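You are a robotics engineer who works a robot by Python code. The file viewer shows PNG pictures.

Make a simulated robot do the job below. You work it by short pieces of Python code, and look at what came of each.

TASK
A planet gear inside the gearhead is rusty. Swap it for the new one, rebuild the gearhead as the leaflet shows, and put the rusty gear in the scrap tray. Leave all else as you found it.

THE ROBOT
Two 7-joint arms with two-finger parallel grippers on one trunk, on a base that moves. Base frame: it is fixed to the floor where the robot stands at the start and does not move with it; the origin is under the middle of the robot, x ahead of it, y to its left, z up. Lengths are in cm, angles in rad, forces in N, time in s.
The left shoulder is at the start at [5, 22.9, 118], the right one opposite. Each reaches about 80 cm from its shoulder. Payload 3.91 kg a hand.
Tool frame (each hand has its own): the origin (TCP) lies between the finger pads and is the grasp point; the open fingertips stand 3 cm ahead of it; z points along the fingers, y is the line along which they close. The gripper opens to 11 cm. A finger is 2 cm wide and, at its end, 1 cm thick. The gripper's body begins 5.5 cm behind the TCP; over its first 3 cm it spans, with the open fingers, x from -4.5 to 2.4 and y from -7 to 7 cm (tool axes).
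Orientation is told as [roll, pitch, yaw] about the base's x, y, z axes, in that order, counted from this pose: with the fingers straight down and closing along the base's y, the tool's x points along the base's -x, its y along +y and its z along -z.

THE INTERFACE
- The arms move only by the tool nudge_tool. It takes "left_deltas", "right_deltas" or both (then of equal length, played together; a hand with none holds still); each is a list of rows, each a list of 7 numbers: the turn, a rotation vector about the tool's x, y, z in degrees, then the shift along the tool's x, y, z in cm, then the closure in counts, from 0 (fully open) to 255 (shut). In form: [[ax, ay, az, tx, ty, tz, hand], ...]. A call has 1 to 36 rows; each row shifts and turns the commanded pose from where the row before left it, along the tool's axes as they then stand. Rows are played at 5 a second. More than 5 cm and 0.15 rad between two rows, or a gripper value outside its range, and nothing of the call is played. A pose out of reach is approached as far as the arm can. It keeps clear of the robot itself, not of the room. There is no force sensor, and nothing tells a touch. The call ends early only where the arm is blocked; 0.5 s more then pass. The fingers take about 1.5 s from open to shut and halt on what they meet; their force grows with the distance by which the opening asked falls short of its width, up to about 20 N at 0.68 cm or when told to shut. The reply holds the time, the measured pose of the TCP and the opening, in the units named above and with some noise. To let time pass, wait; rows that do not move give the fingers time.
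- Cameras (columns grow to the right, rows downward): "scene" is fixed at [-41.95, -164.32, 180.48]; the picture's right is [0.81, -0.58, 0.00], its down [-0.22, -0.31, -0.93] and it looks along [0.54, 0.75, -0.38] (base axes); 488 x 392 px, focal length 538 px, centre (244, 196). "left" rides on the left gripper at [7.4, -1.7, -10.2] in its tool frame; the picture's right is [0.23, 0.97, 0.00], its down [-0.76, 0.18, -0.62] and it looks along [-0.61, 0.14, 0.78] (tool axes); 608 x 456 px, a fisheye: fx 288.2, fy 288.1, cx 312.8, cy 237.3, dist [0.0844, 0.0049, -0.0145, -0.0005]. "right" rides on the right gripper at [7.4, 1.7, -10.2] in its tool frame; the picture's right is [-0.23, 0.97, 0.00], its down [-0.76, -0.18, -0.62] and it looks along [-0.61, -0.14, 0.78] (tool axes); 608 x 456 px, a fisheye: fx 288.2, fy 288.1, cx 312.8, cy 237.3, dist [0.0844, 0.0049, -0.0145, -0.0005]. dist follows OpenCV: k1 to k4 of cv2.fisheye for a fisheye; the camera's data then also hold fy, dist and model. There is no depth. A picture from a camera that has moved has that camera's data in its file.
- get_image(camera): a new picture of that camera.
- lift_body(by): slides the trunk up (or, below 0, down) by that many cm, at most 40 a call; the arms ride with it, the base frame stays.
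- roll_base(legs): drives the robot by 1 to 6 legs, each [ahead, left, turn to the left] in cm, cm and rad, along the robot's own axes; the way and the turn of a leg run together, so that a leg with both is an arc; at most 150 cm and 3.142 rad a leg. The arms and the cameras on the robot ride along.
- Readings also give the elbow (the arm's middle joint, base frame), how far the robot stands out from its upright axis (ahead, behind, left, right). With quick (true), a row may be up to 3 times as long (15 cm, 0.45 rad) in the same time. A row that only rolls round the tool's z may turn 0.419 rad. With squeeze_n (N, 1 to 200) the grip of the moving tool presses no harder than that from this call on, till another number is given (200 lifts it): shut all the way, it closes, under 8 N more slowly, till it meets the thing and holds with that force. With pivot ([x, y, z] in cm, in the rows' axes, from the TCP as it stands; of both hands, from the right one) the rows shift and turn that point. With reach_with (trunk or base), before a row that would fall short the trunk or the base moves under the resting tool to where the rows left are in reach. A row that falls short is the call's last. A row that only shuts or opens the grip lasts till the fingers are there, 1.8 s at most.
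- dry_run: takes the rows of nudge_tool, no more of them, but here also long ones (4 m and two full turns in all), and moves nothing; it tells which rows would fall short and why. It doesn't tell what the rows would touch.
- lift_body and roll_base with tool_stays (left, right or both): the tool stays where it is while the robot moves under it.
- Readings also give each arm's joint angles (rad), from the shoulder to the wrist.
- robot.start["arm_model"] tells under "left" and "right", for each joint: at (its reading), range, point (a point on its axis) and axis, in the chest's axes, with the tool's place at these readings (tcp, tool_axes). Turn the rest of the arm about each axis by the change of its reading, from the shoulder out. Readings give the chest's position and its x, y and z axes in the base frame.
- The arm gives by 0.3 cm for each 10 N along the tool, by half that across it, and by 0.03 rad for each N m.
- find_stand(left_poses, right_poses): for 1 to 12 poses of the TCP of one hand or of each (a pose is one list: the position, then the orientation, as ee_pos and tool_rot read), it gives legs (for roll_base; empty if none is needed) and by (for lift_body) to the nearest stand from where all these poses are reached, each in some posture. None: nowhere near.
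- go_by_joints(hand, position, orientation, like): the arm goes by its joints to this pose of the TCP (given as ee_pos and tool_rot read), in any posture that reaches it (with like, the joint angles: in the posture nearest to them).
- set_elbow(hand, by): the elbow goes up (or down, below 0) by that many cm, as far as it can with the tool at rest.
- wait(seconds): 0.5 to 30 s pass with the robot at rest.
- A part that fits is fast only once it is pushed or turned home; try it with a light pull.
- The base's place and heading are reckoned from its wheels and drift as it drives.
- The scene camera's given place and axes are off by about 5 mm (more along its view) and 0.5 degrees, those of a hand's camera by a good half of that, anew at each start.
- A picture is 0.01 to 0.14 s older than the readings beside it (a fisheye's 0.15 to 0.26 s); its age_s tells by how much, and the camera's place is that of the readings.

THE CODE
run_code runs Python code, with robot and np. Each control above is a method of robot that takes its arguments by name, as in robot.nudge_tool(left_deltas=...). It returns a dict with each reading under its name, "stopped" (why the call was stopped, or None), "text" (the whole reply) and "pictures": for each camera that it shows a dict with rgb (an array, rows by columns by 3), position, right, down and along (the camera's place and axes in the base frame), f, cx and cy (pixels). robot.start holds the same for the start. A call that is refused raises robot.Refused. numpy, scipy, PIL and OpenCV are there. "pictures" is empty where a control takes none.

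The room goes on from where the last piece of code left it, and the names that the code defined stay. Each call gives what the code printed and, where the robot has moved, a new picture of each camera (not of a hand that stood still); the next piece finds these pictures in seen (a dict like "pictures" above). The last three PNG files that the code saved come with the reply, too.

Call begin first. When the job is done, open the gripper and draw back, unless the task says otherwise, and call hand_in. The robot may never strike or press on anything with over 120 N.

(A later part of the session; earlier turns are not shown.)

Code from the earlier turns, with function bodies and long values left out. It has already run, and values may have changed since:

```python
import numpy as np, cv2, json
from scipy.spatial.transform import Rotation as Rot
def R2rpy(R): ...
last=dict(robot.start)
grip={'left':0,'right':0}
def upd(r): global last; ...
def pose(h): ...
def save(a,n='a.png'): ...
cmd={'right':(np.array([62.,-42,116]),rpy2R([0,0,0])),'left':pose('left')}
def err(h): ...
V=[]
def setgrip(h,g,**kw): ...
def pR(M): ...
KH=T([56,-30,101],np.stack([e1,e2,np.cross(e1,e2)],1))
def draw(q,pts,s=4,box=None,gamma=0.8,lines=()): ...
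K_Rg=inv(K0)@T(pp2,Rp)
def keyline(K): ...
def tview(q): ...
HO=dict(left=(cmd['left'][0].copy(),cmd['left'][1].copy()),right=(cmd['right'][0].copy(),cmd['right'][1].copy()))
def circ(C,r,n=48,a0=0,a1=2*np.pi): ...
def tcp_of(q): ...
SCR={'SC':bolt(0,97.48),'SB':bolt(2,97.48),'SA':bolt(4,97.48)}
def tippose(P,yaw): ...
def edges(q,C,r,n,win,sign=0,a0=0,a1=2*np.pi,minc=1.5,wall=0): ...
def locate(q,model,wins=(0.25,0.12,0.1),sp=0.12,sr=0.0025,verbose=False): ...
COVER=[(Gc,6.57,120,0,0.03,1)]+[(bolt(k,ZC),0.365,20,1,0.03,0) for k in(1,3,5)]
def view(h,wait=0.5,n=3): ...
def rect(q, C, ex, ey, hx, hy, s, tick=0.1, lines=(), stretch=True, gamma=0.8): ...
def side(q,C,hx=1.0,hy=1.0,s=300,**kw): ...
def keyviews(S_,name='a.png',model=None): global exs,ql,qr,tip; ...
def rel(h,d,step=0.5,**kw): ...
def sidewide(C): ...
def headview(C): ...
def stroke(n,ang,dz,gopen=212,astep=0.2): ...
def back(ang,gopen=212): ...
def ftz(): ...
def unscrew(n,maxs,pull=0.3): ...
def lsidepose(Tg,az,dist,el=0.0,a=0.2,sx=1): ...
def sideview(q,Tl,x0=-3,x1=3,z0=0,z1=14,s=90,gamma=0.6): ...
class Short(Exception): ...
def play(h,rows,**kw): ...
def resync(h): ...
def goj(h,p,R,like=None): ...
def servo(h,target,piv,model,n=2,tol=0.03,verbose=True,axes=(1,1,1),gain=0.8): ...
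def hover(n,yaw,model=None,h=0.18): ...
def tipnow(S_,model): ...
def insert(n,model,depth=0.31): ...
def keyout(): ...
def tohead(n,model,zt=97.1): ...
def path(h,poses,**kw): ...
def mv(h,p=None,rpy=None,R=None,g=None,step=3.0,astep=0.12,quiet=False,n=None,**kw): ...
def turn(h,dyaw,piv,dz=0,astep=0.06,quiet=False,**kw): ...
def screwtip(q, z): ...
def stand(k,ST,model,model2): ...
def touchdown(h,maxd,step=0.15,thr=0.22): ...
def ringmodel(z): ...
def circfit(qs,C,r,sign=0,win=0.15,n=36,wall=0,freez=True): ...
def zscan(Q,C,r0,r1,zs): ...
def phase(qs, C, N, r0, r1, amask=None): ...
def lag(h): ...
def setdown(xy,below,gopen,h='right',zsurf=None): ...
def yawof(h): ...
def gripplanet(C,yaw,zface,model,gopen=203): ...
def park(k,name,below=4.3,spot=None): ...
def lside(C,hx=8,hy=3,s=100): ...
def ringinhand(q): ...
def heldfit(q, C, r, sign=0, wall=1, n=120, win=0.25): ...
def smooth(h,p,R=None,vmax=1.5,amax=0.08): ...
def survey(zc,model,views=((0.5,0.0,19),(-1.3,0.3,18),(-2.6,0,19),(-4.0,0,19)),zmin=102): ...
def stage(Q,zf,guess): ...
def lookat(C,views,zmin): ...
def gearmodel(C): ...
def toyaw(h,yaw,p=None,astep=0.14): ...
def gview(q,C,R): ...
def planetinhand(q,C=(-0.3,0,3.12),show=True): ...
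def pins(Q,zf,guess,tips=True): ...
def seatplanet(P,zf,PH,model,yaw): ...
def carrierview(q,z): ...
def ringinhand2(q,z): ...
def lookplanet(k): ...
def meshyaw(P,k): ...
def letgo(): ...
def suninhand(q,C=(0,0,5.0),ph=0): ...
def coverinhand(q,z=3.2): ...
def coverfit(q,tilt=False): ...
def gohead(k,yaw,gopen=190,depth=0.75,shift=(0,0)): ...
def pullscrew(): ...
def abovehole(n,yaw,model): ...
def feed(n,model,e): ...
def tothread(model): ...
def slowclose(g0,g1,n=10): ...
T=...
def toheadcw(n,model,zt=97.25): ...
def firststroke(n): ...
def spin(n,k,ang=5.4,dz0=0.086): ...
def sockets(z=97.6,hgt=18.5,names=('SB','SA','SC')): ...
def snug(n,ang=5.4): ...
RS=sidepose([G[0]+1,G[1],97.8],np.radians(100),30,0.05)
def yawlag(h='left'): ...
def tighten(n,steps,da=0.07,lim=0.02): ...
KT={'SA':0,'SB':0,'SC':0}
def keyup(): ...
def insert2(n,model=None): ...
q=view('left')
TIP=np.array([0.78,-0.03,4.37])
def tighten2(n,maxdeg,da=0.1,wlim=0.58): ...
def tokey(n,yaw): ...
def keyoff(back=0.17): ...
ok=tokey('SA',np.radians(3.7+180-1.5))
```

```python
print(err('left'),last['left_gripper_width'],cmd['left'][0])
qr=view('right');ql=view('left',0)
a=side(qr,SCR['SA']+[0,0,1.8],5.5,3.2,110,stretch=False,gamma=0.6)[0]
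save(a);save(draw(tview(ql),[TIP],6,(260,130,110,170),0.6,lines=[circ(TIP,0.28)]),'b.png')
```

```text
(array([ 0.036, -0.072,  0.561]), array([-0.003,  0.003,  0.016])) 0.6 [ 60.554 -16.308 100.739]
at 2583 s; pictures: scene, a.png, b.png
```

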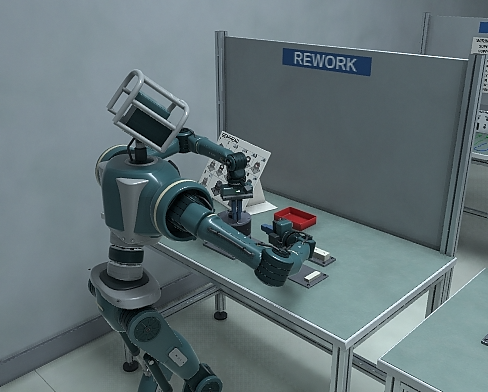

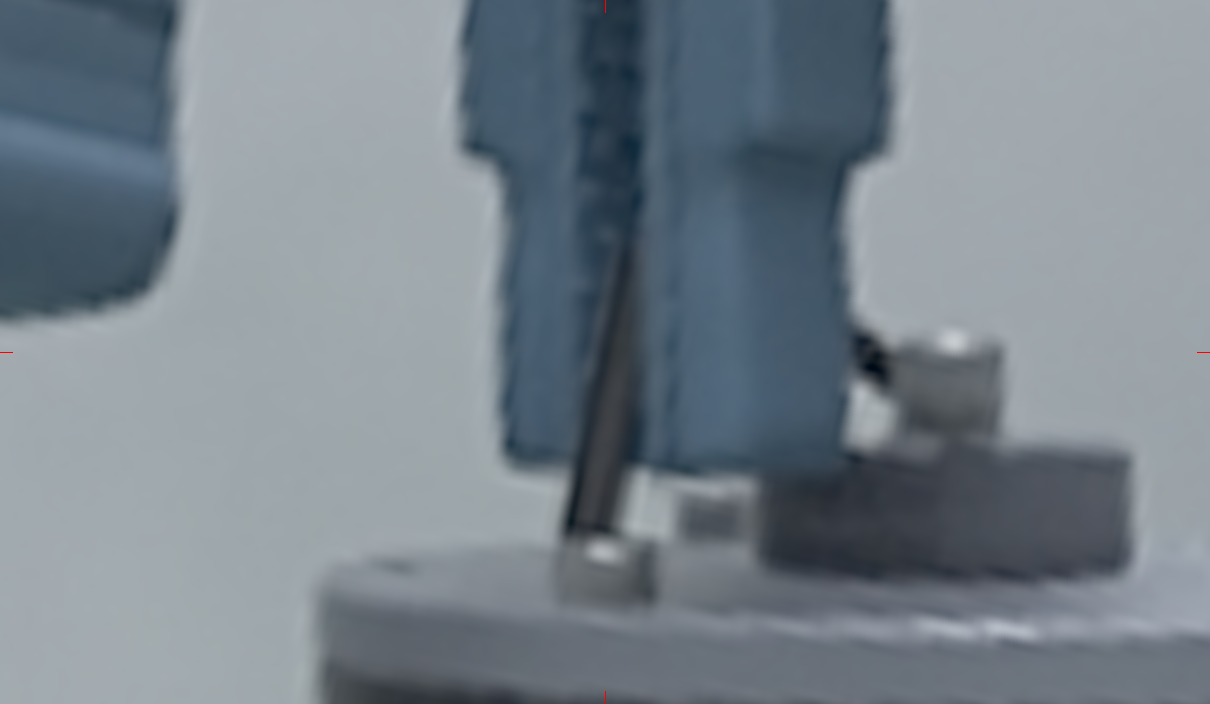

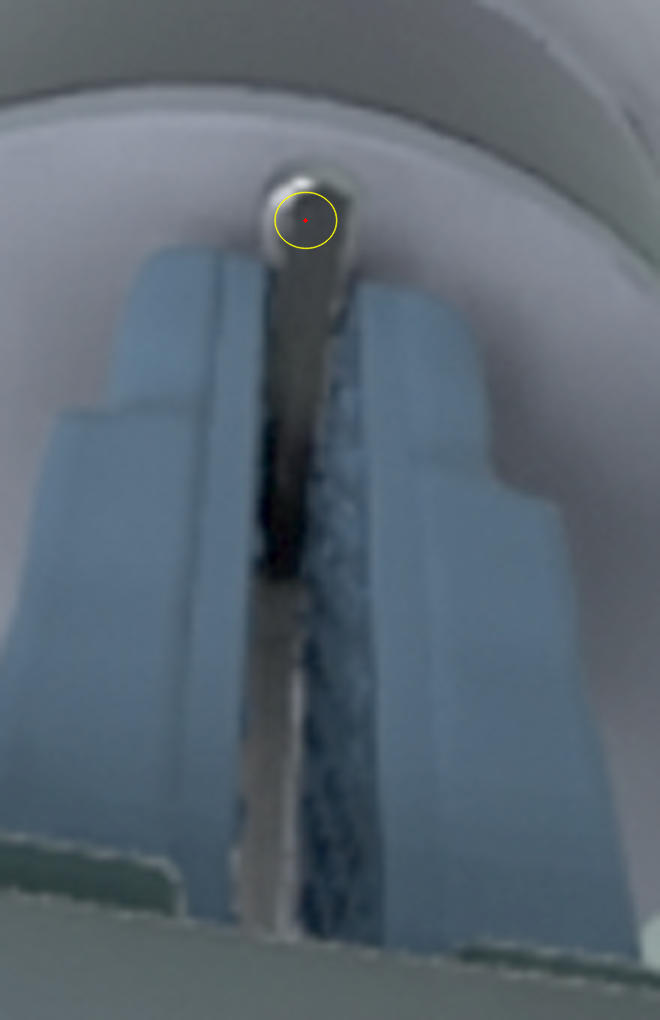

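```python
p,R=pose('left');PV=R.T@(SCR['SA']-[0,0,0.25]-p);print(PV)
rel('left',[0,0,0.45],step=0.1,quiet=True)
turn('left',0.12,PV,astep=0.03)
a=side(view('right'),SCR['SA']+[0,0,1.8],5.5,3.2,80,stretch=False,gamma=0.6)[0]
rel('left',[0,0,0.7],step=0.1,quiet=True);print(err('left'),last['left_gripper_width'])
b=side(view('right'),SCR['SA']+[0,0,1.8],5.5,3.2,80,stretch=False,gamma=0.6)[0]
save(np.hstack([a,b]))
```

```text
[ 1.012 -0.061  3.974]
yaw 1.300 err [ 0.082 -0.073  0.131] [-1.659  1.477  1.103] w 0.45 q7 -0.339
(array([ 0.212, -0.073,  0.121]), array([-0.001, -0.001,  0.004])) 0.46
at 2588 s; pictures: scene, left, a.png
```

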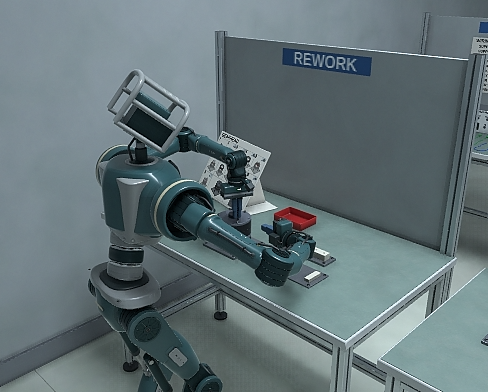

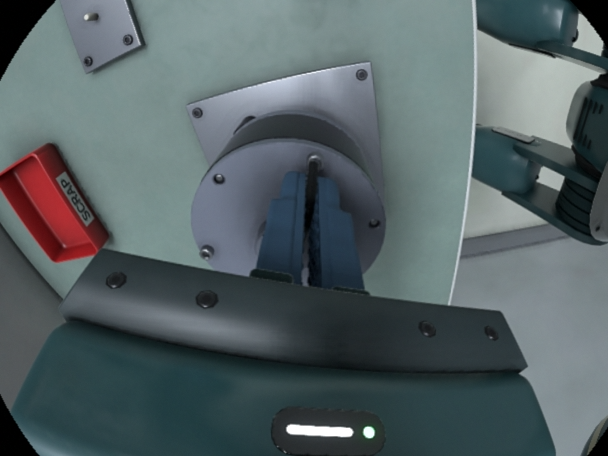

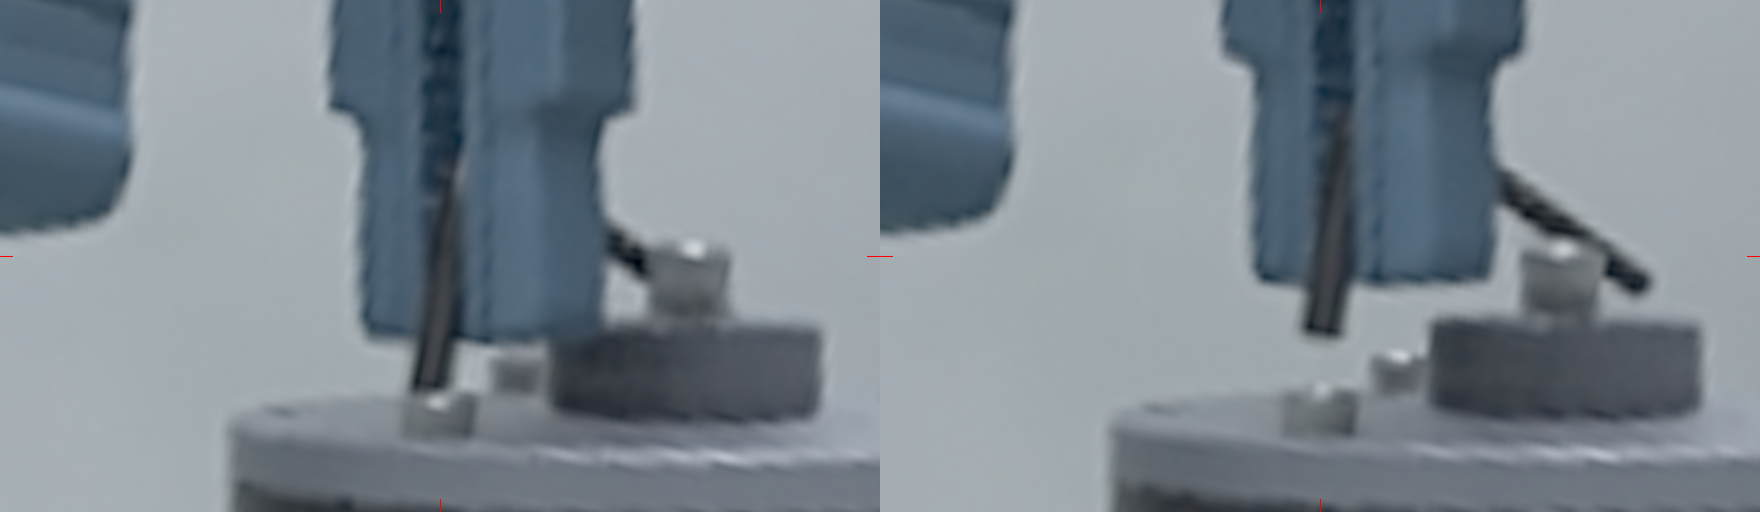

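```python
rel('left',[0,0,5],step=1,quiet=True)
toyaw('left',np.pi,[66,-19,107])
ql=view('left');qr=view('right',0)
pl,Rl=tcp_of(ql);print(pl,Rl)
print(KH,HO,K_Rg if 'K_Rg' in globals() else None)
# picture of the key's plane in the left tool's axes (x to the right, z down)
im=rect(qr,pl+Rl@np.array([-3.5,0,2.5]),Rl[:,0],Rl[:,2],7,4,120,stretch=False,gamma=0.7,lines=[[pl+Rl@np.array(v) for v in ([-1,0,-1],[-1,0,3],[1,0,3],[1,0,-1])]])
save(im);save(draw(tview(ql),[TIP],6,(260,130,110,170),0.6,lines=[circ(TIP,0.28)]),'b.png')
```

```text
[ 66.154 -18.984 106.927] [[ 1.    -0.    -0.002]
 [-0.    -1.    -0.002]
 [-0.002  0.002 -1.   ]]
[[  0.955   0.      0.296  56.   ]
 [ -0.296   0.      0.955 -30.   ]
 [  0.     -1.      0.    101.   ]
 [  0.      0.      0.      1.   ]] {'left': (array([ 56.967, -30.257, 102.3  ]), array([[-0.955,  0.296,  0.   ],
       [ 0.296,  0.955,  0.   ],
       [ 0.   ,  0.   , -1.   ]])), 'right': (array([ 62.305, -34.005, 101.   ]), array([[ 0.98 ,  0.   , -0.199],
       [ 0.199, -0.   ,  0.98 ],
       [ 0.   , -1.   ,  0.   ]]))} [[ 0.878  0.    -0.479  7.207]
 [-0.     1.    -0.    -0.   ]
 [ 0.479  0.     0.878 -1.963]
 [ 0.     0.     0.     1.   ]]
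at 2593 s; pictures: scene, left, a.png, b.png
```

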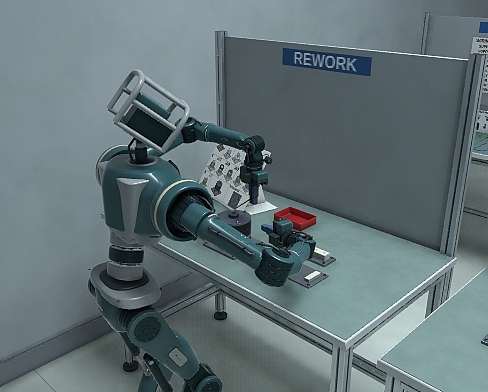

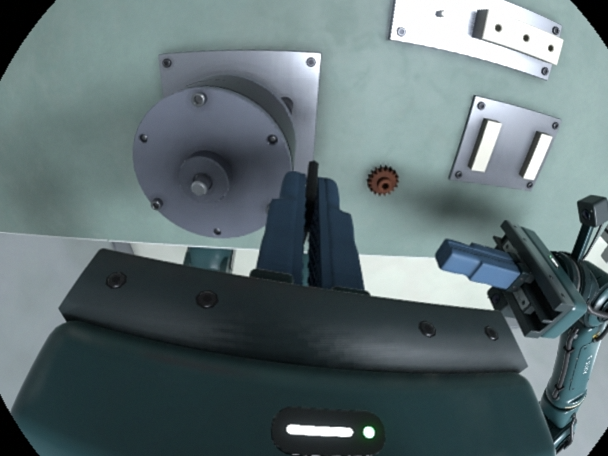

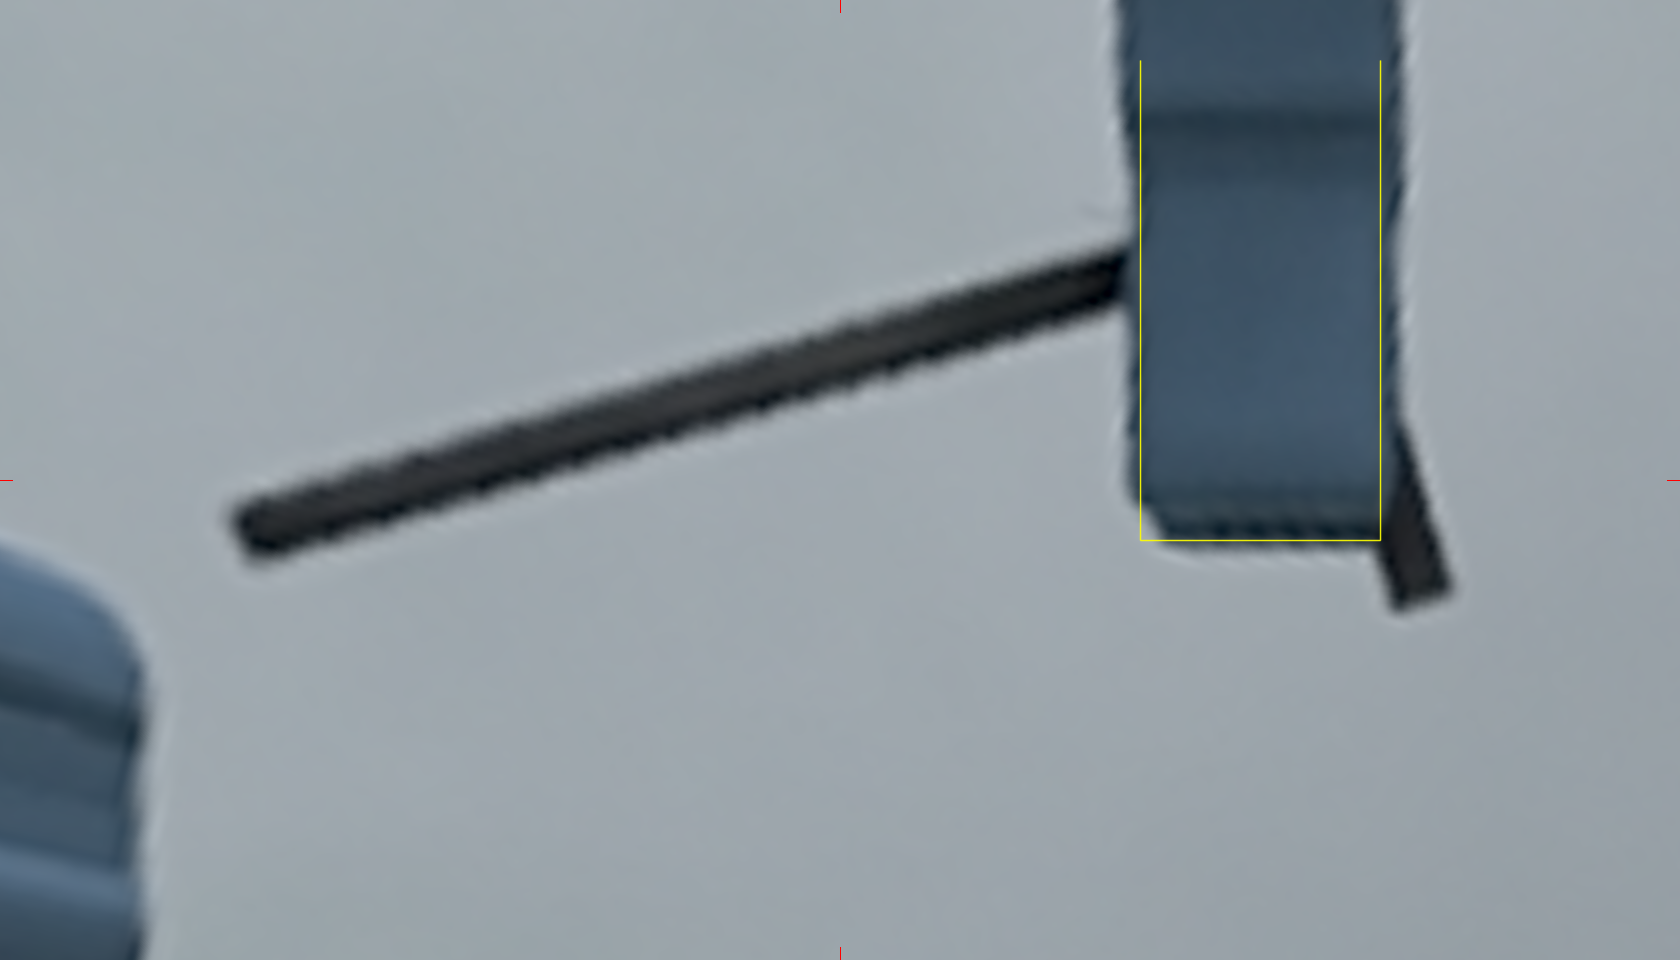

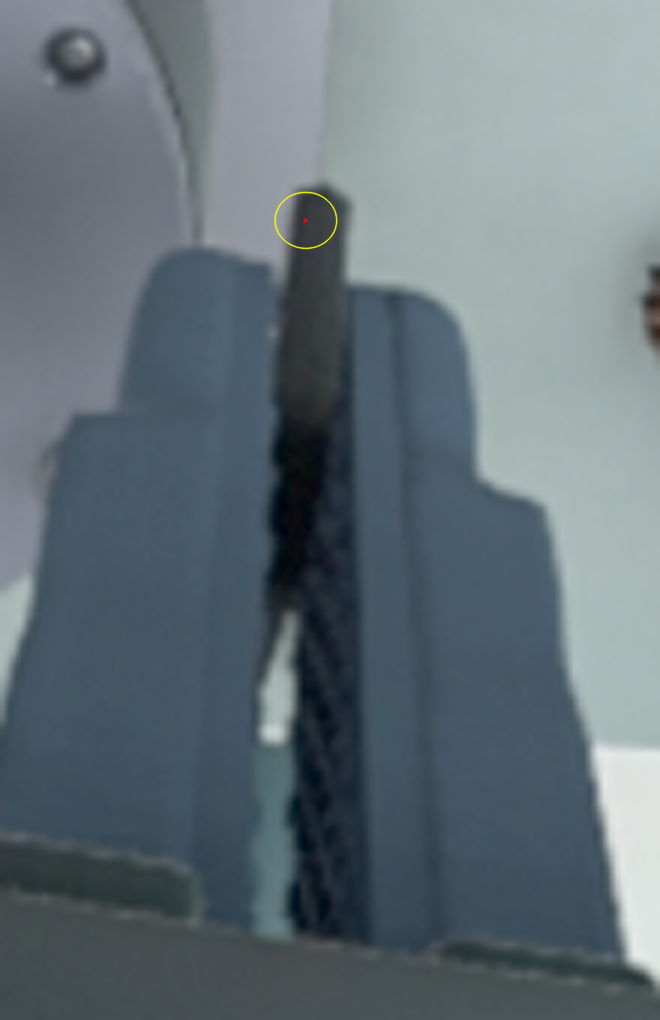

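```python
def KinL(corner,deg):
    a=np.radians(deg);K=np.eye(4);K[:3,0]=[-np.cos(a),0,np.sin(a)];K[:3,1]=[np.sin(a),0,np.cos(a)];K[:3,2]=[0,1,0];K[:3,3]=corner;return K
K_Lnow=KinL([0.36,0.0,0.33],16.3)
pR_,RR_=HO['right']
mv('right',pR_-RR_[:,2]*9,R=RR_,step=2,quiet=True);setgrip('right',200)
Tl=KH@np.linalg.inv(K_Lnow);print(Tl)
toyaw('left',-0.3,[58,-24,108])
mv('left',Tl[:3,3]+[0,0,3],R=Tl[:3,:3],step=1.5,astep=0.08,quiet=True);mv('left',Tl[:3,3],step=1)
mv('right',pR_-RR_[:,2]*3,step=1.5)
def keyshots():
    global ql,qr
    ql=view('left');qr=view('right',0);Kn=T(*tcp_of(ql))@K_Lnow;L=[keyline(Kn)]
    print('key in right tool (point at 6.14):',tcp_of(qr)[1].T@((Kn@[6.14,0,0,1])[:3]-tcp_of(qr)[0]))
    save(np.hstack([draw(qr,[],4,(200,90,220,200),0.7,lines=L),draw(ql,[],4,(200,120,220,200),0.7,lines=L)]))
keyshots()
```

```text
[[ -0.917   0.296   0.268  56.242]
 [  0.284   0.955  -0.083 -30.075]
 [ -0.281   0.     -0.96  101.418]
 [  0.      0.      0.      1.   ]]
left [56.47, -30.19, 101.39] [0.005, -0.282, -0.299] w 0.46 err [ 0.227 -0.115 -0.027] [0.005 0.001 0.002]
right [63.02, -36.93, 100.95] [-1.572, -0.001, -2.941] w 2.44 err [ 0.122  0.02  -0.047] [0.001 0.001 0.001]
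Traceback (most recent call last):
  File "code172", line 15, in <module>
    keyshots()
    ~~~~~~~~^^
  File "code172", line 12, in keyshots
    ql=view('left');qr=view('right',0);Kn=T(*tcp_of(ql))@K_Lnow;L=[keyline(Kn)]
                                          ~^^^^^^^^^^^^^
TypeError: 'numpy.ndarray' object is not callable
at 2606 s; pictures: scene, right, left
```

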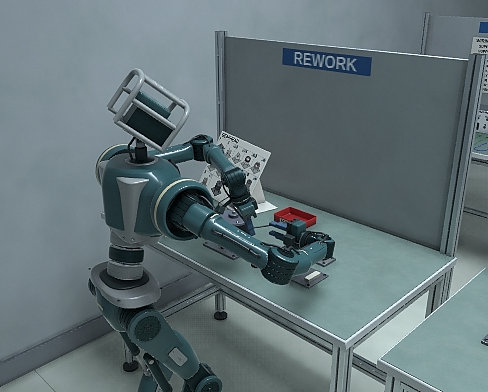

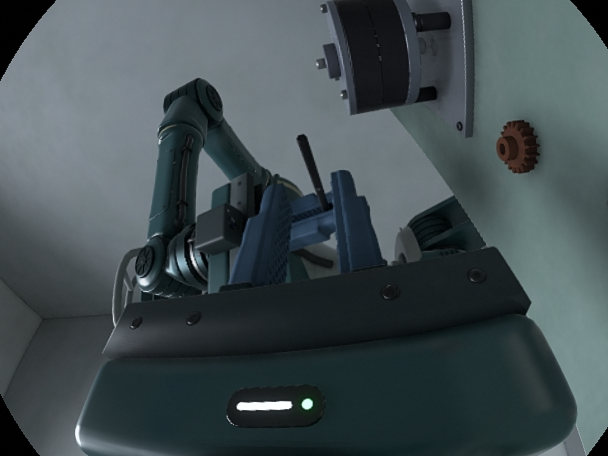

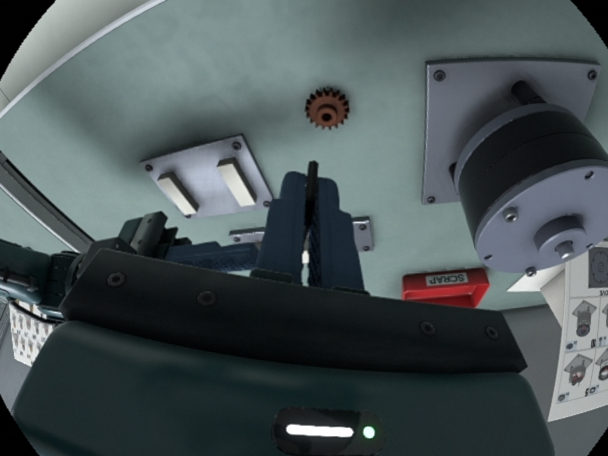

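```python
def T(p,R):
    M=np.eye(4);M[:3,:3]=R;M[:3,3]=p;return M
keyshots()
```

```text
key in right tool (point at 6.14): [ 0.044 -0.01   5.253]
at 2606 s; pictures: scene, a.png
```

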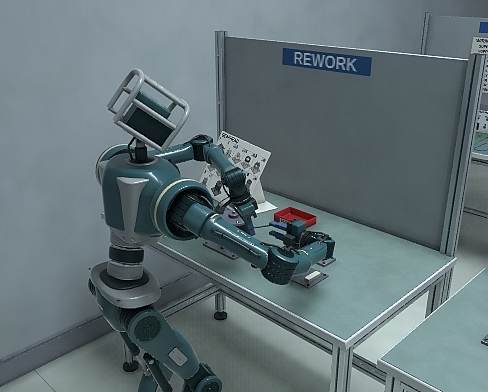

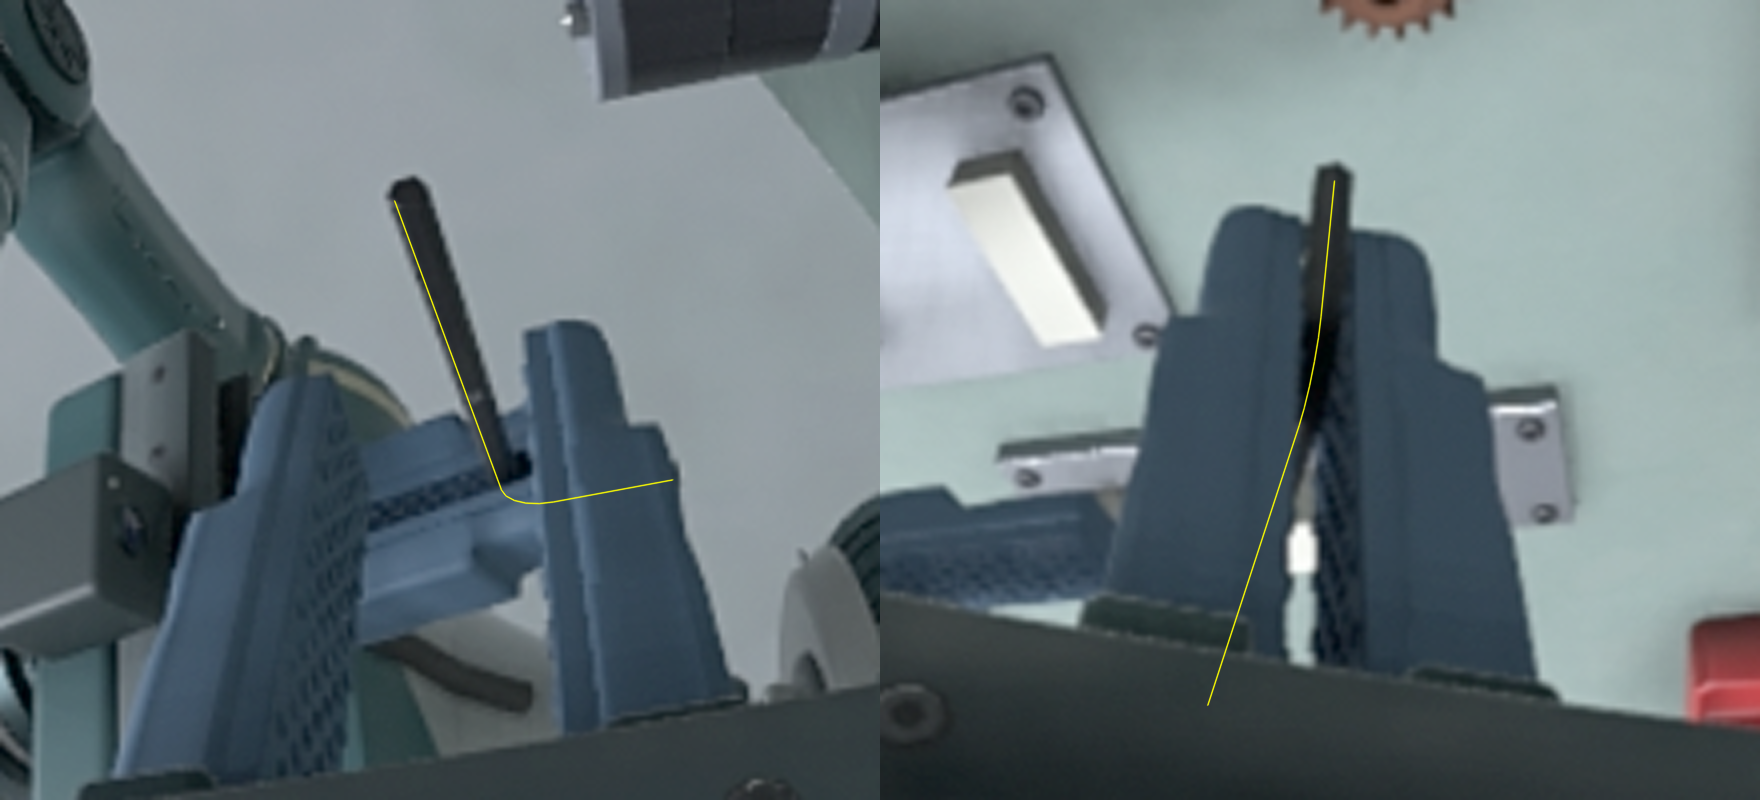

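```python
mv('right',pR_+[0,0,-0.12],step=0.7)
keyshots()
tq=tview(qr)
Kr=np.linalg.inv(K_Rg);save(draw(tq,[],8,(260,100,100,120),0.7,lines=[keyline(Kr)]),'b.png')
```

```text
right [62.32, -33.93, 100.82] [-1.572, -0.001, -2.941] w 2.44 err [ 0.019  0.08  -0.057] [0.001 0.001 0.001]
key in right tool (point at 6.14): [ 0.035 -0.132  2.208]
at 2608 s; pictures: scene, right, a.png, b.png
```

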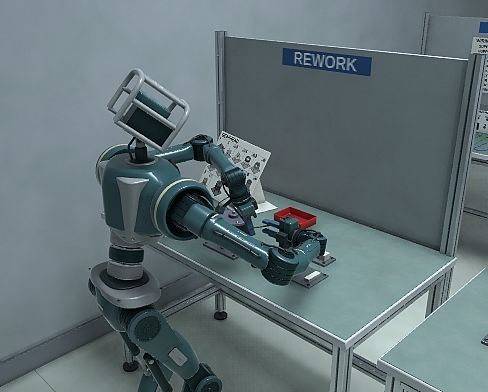

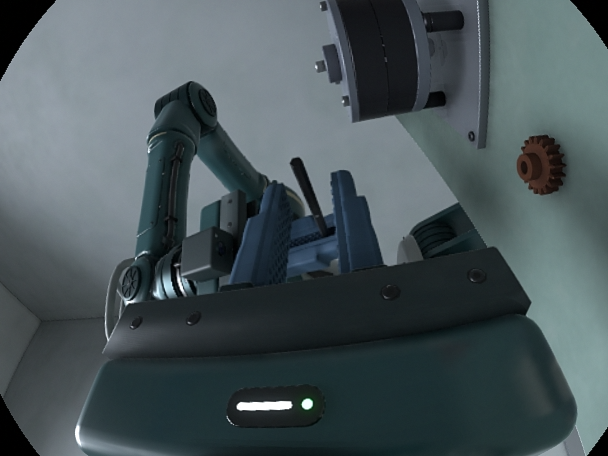

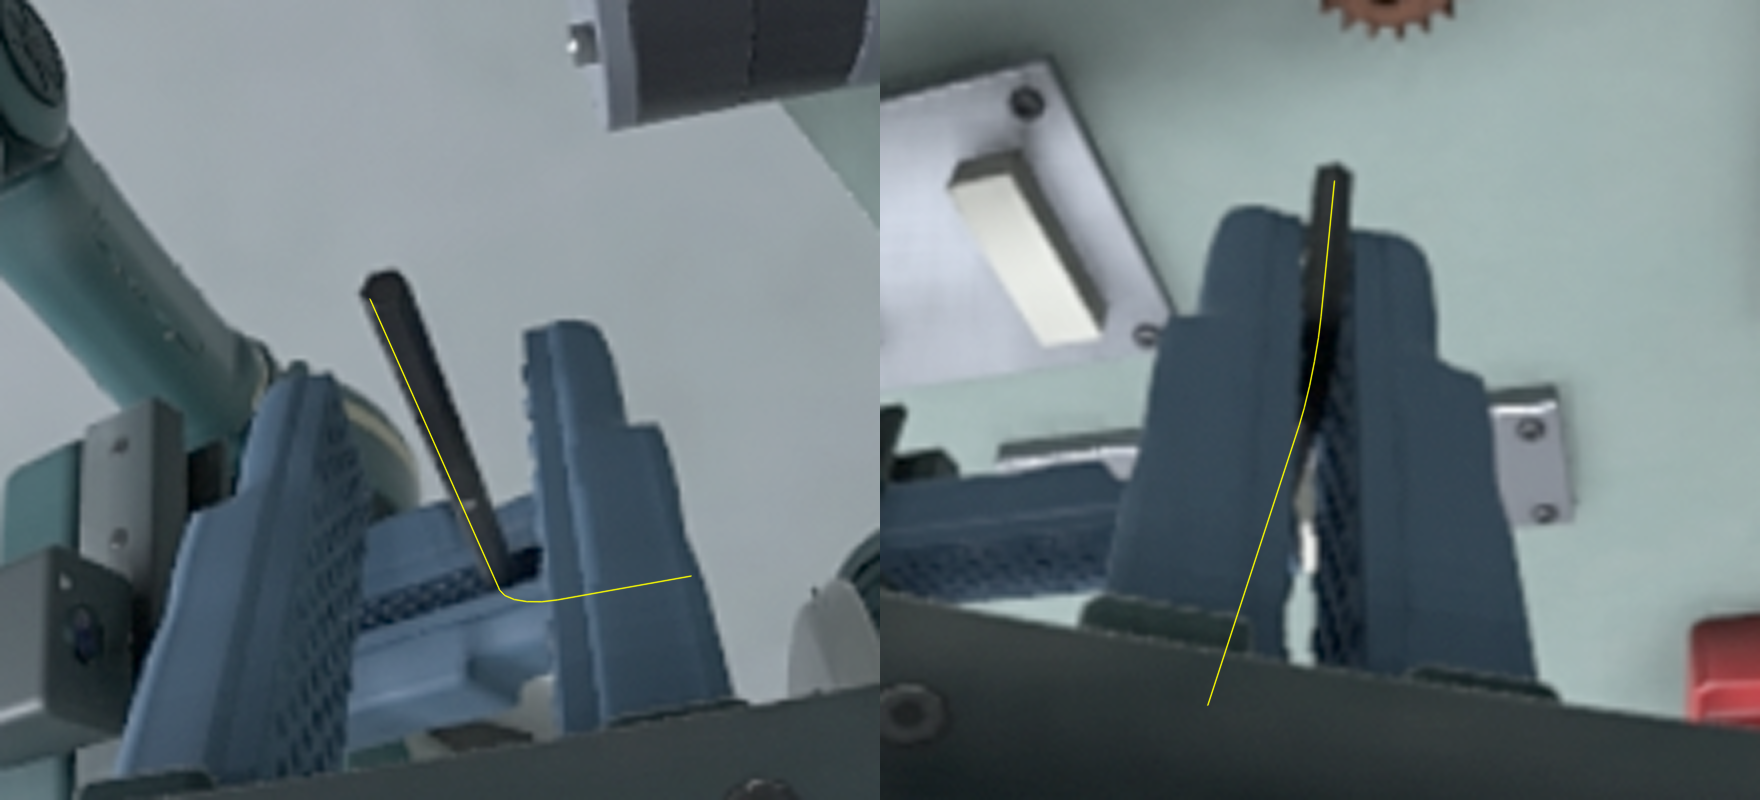

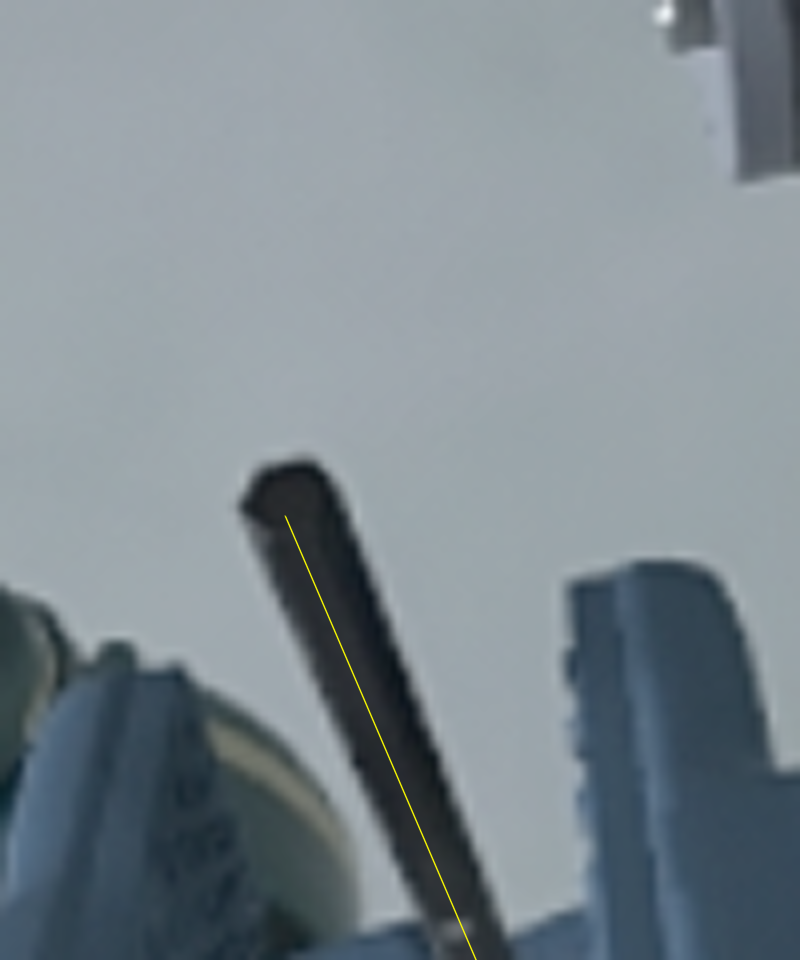

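```python
print(slowclose(200,236,5))
w=setgrip('right',255);print('right w',w,'left w',last['left_gripper_width'],err('right'),err('left'))
assert 0.35<w<0.7
qa=view('right')
print(setgrip('left',200),last['right_gripper_width'])
ql=view('left');qr=view('right',0);Kn=T(*tcp_of(qr))@Kr;L=[keyline(Kn)]
save(np.hstack([draw(qr,[],4,(200,90,220,200),0.7,lines=L),draw(ql,[],4,(200,120,220,200),0.7,lines=L)]))
```

```text
0.79
right w 0.5 left w 0.46 (array([ 0.039,  0.05 , -0.037]), array([-0.001,  0.001, -0.001])) (array([ 0.237, -0.095,  0.013]), array([0.003, 0.002, 0.003]))
2.36 0.5
at 2612 s; pictures: scene, right, left, a.png
```

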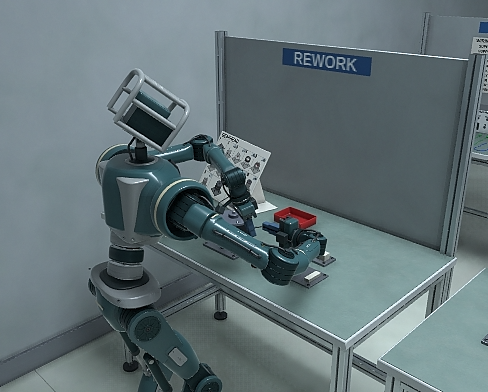

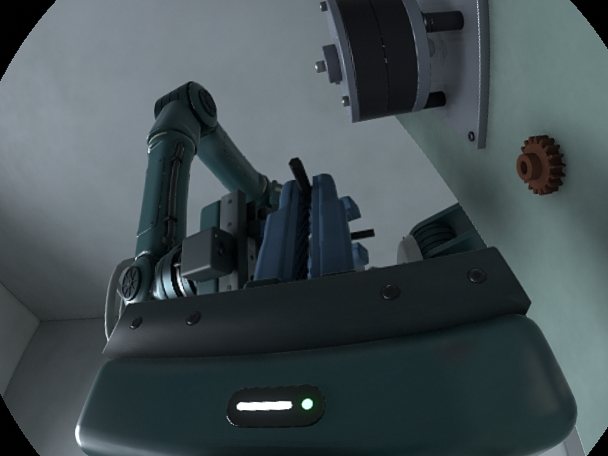

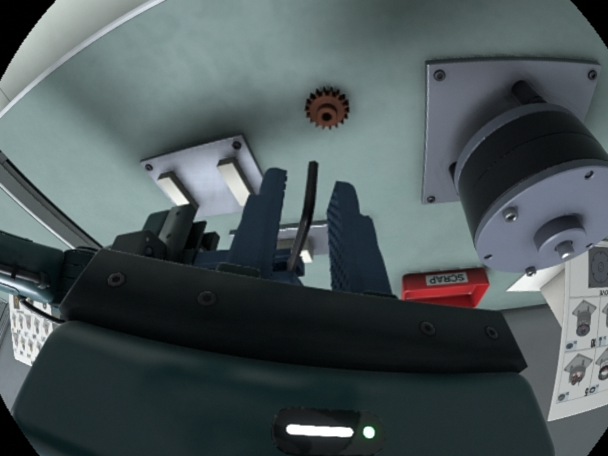

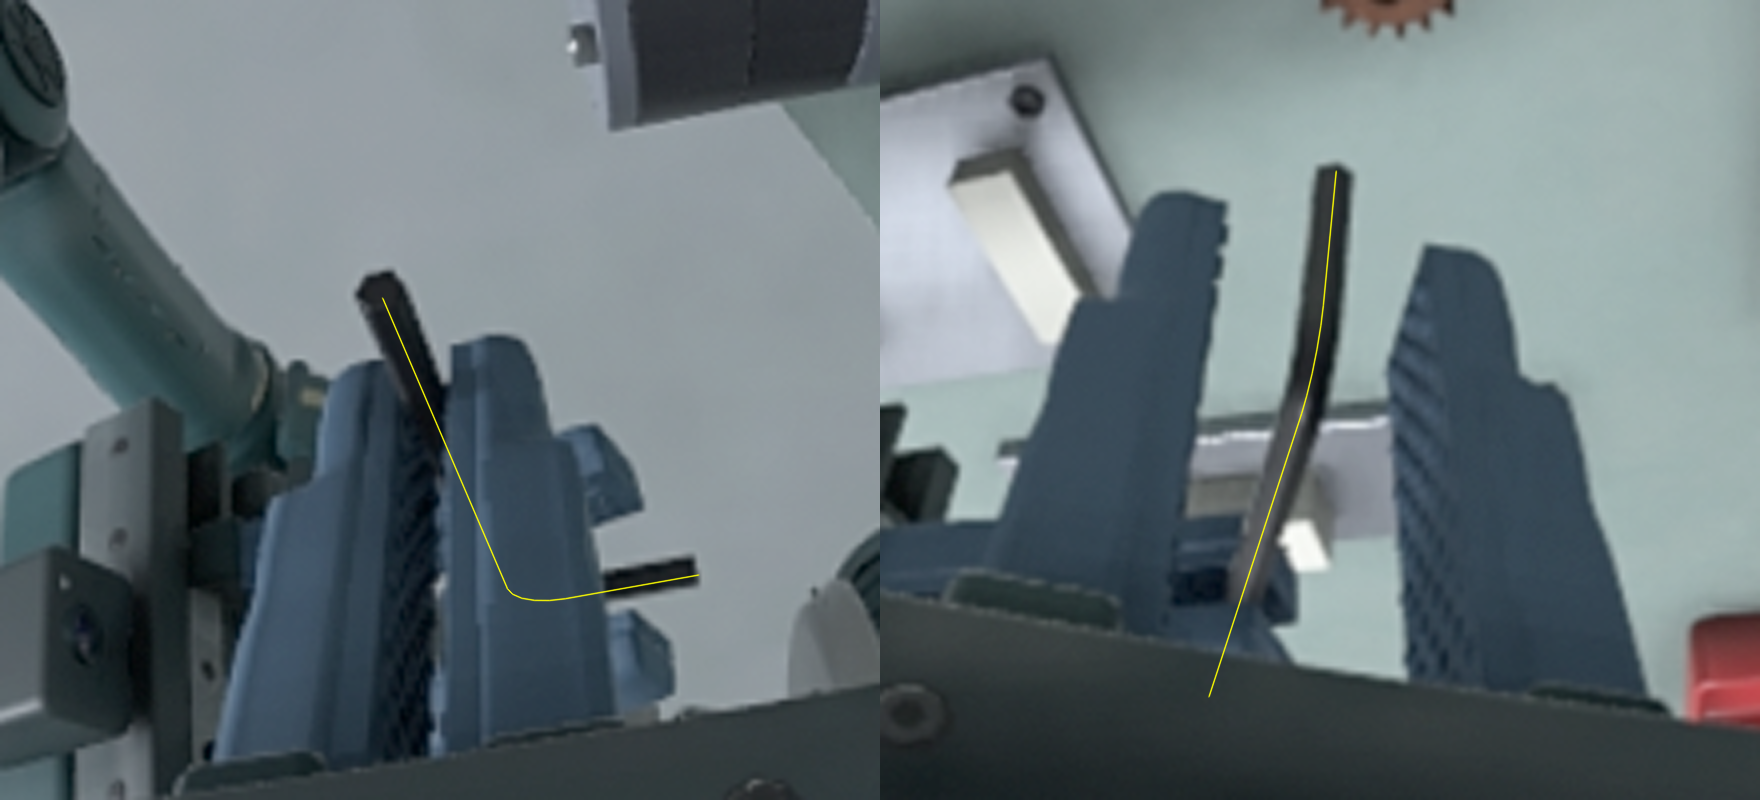

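```python
K_Lnow=KinL([0.72,0.0,1.1],0);Tl=KH@np.linalg.inv(K_Lnow)
mv('left',Tl[:3,3],R=Tl[:3,:3],step=0.4,astep=0.05)
ql=view('left');a=draw(tview(ql),[],6,(260,130,110,150),0.6,lines=[keyline(K_Lnow),circ([0.72,0,4.4],0.28)])
rows=[[0,0,0,0,0,0,int(g)] for g in np.linspace(200,236,6)[1:]];grip['left']=236;upd(robot.nudge_tool(left_deltas=rows))
w=setgrip('left',255);print('left w',w,'right w',last['right_gripper_width']);assert 0.35<w<0.6
print(setgrip('right',200),last['left_gripper_width'])
ql=view('left');b=draw(tview(ql),[],6,(260,130,110,150),0.6,lines=[keyline(K_Lnow),circ([0.72,0,4.4],0.28)])
mv('right',pR_-RR_[:,2]*9,step=1.2,quiet=True)
save(np.hstack([a,b]))
```

```text
left [56.91, -30.28, 102.08] [0.0, -0.003, -0.296] w 2.36 err [ 0.222 -0.068 -0.016] [-0.001 -0.003  0.004]
left w 0.43 right w 0.5
2.36 0.43
at 2620 s; pictures: scene, right, left, a.png
```

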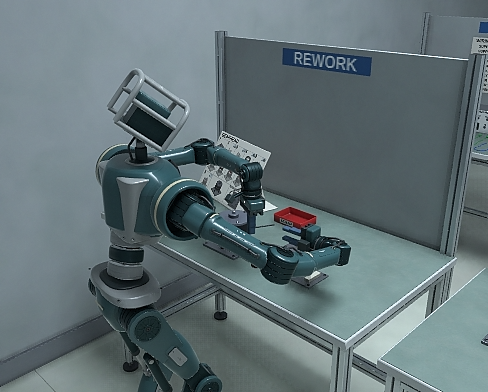

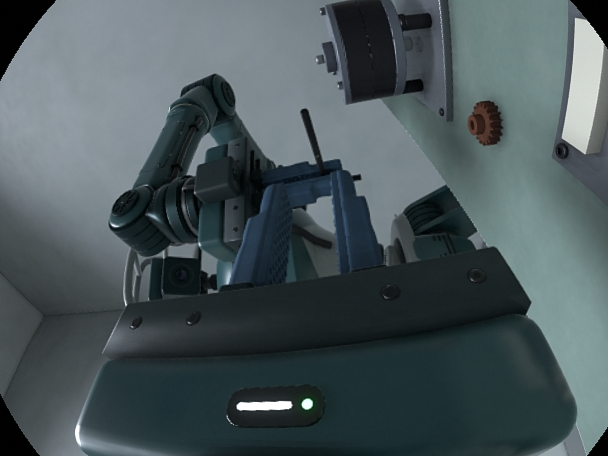

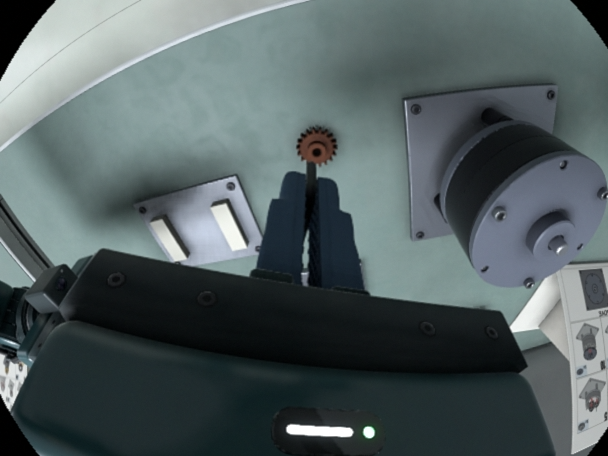

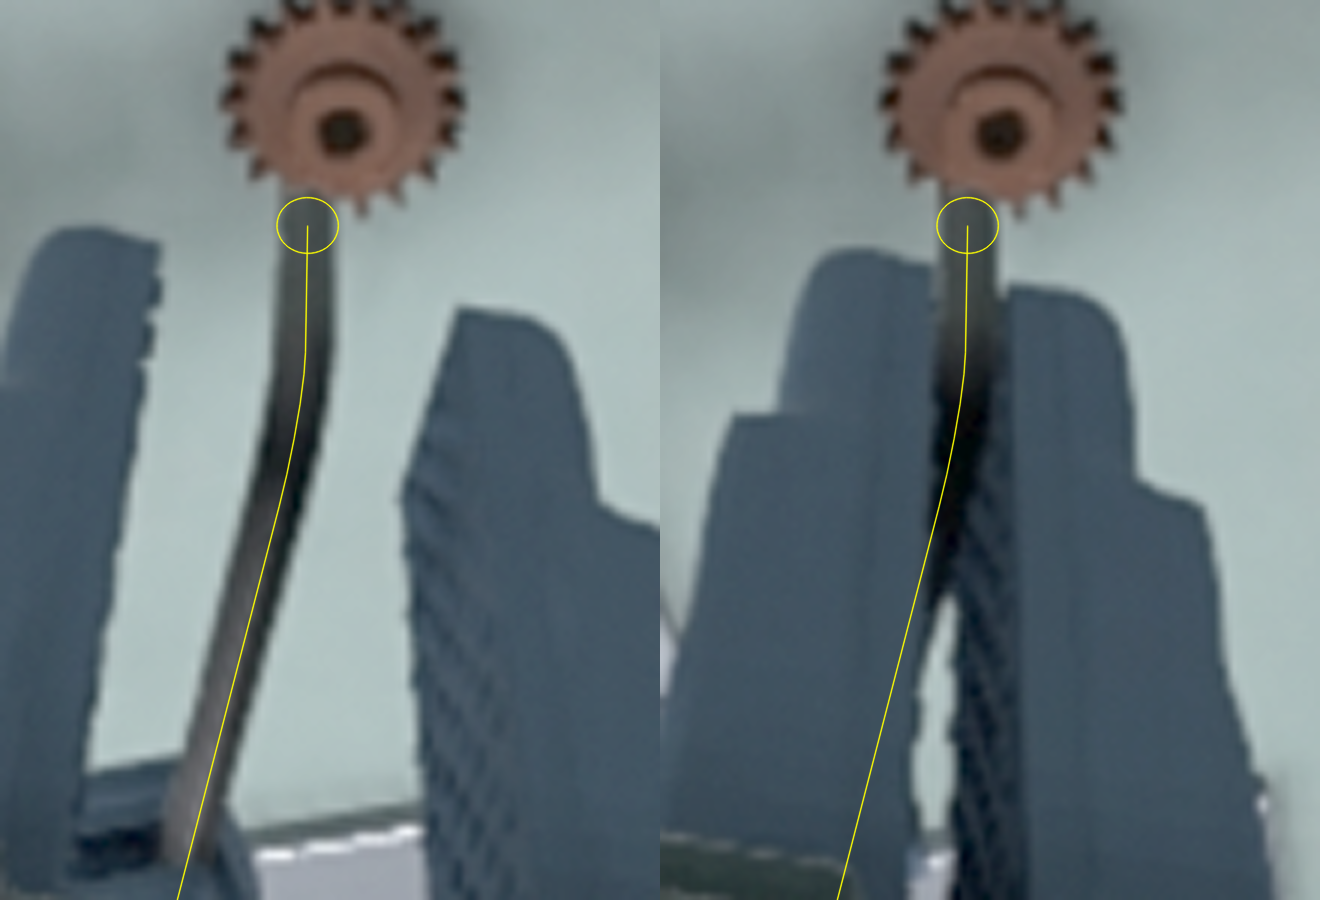

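```python
setgrip('right',255)
rel('left',[0,0,5],step=1.5,quiet=True)
mv('left',[62,-17,107],step=2,quiet=True)
mv('right',RS[0]+[0,-4,0],R=RS[1],step=2,astep=0.08,quiet=True)
toyaw('left',np.pi,[66,-19,107])
def keyprofile():
    global ql,qr
    ql=view('left');qr=view('right',0);pl,Rl=tcp_of(ql)
    im=rect(qr,pl+Rl@np.array([-3.5,0,2.5]),Rl[:,0],Rl[:,2],7,4,120,stretch=False,gamma=0.7,lines=[[pl+Rl@np.array(v) for v in ([-1,0,-1],[-1,0,3],[1,0,3],[1,0,-1])],keyline(T(pl,Rl)@K_Lnow)])
    save(im);save(draw(tview(ql),[TIP],8,(270,130,90,90),0.6,lines=[circ(TIP,0.28)]),'b.png')
keyprofile()
```

```text
at 2632 s; pictures: scene, right, left, a.png, b.png
```

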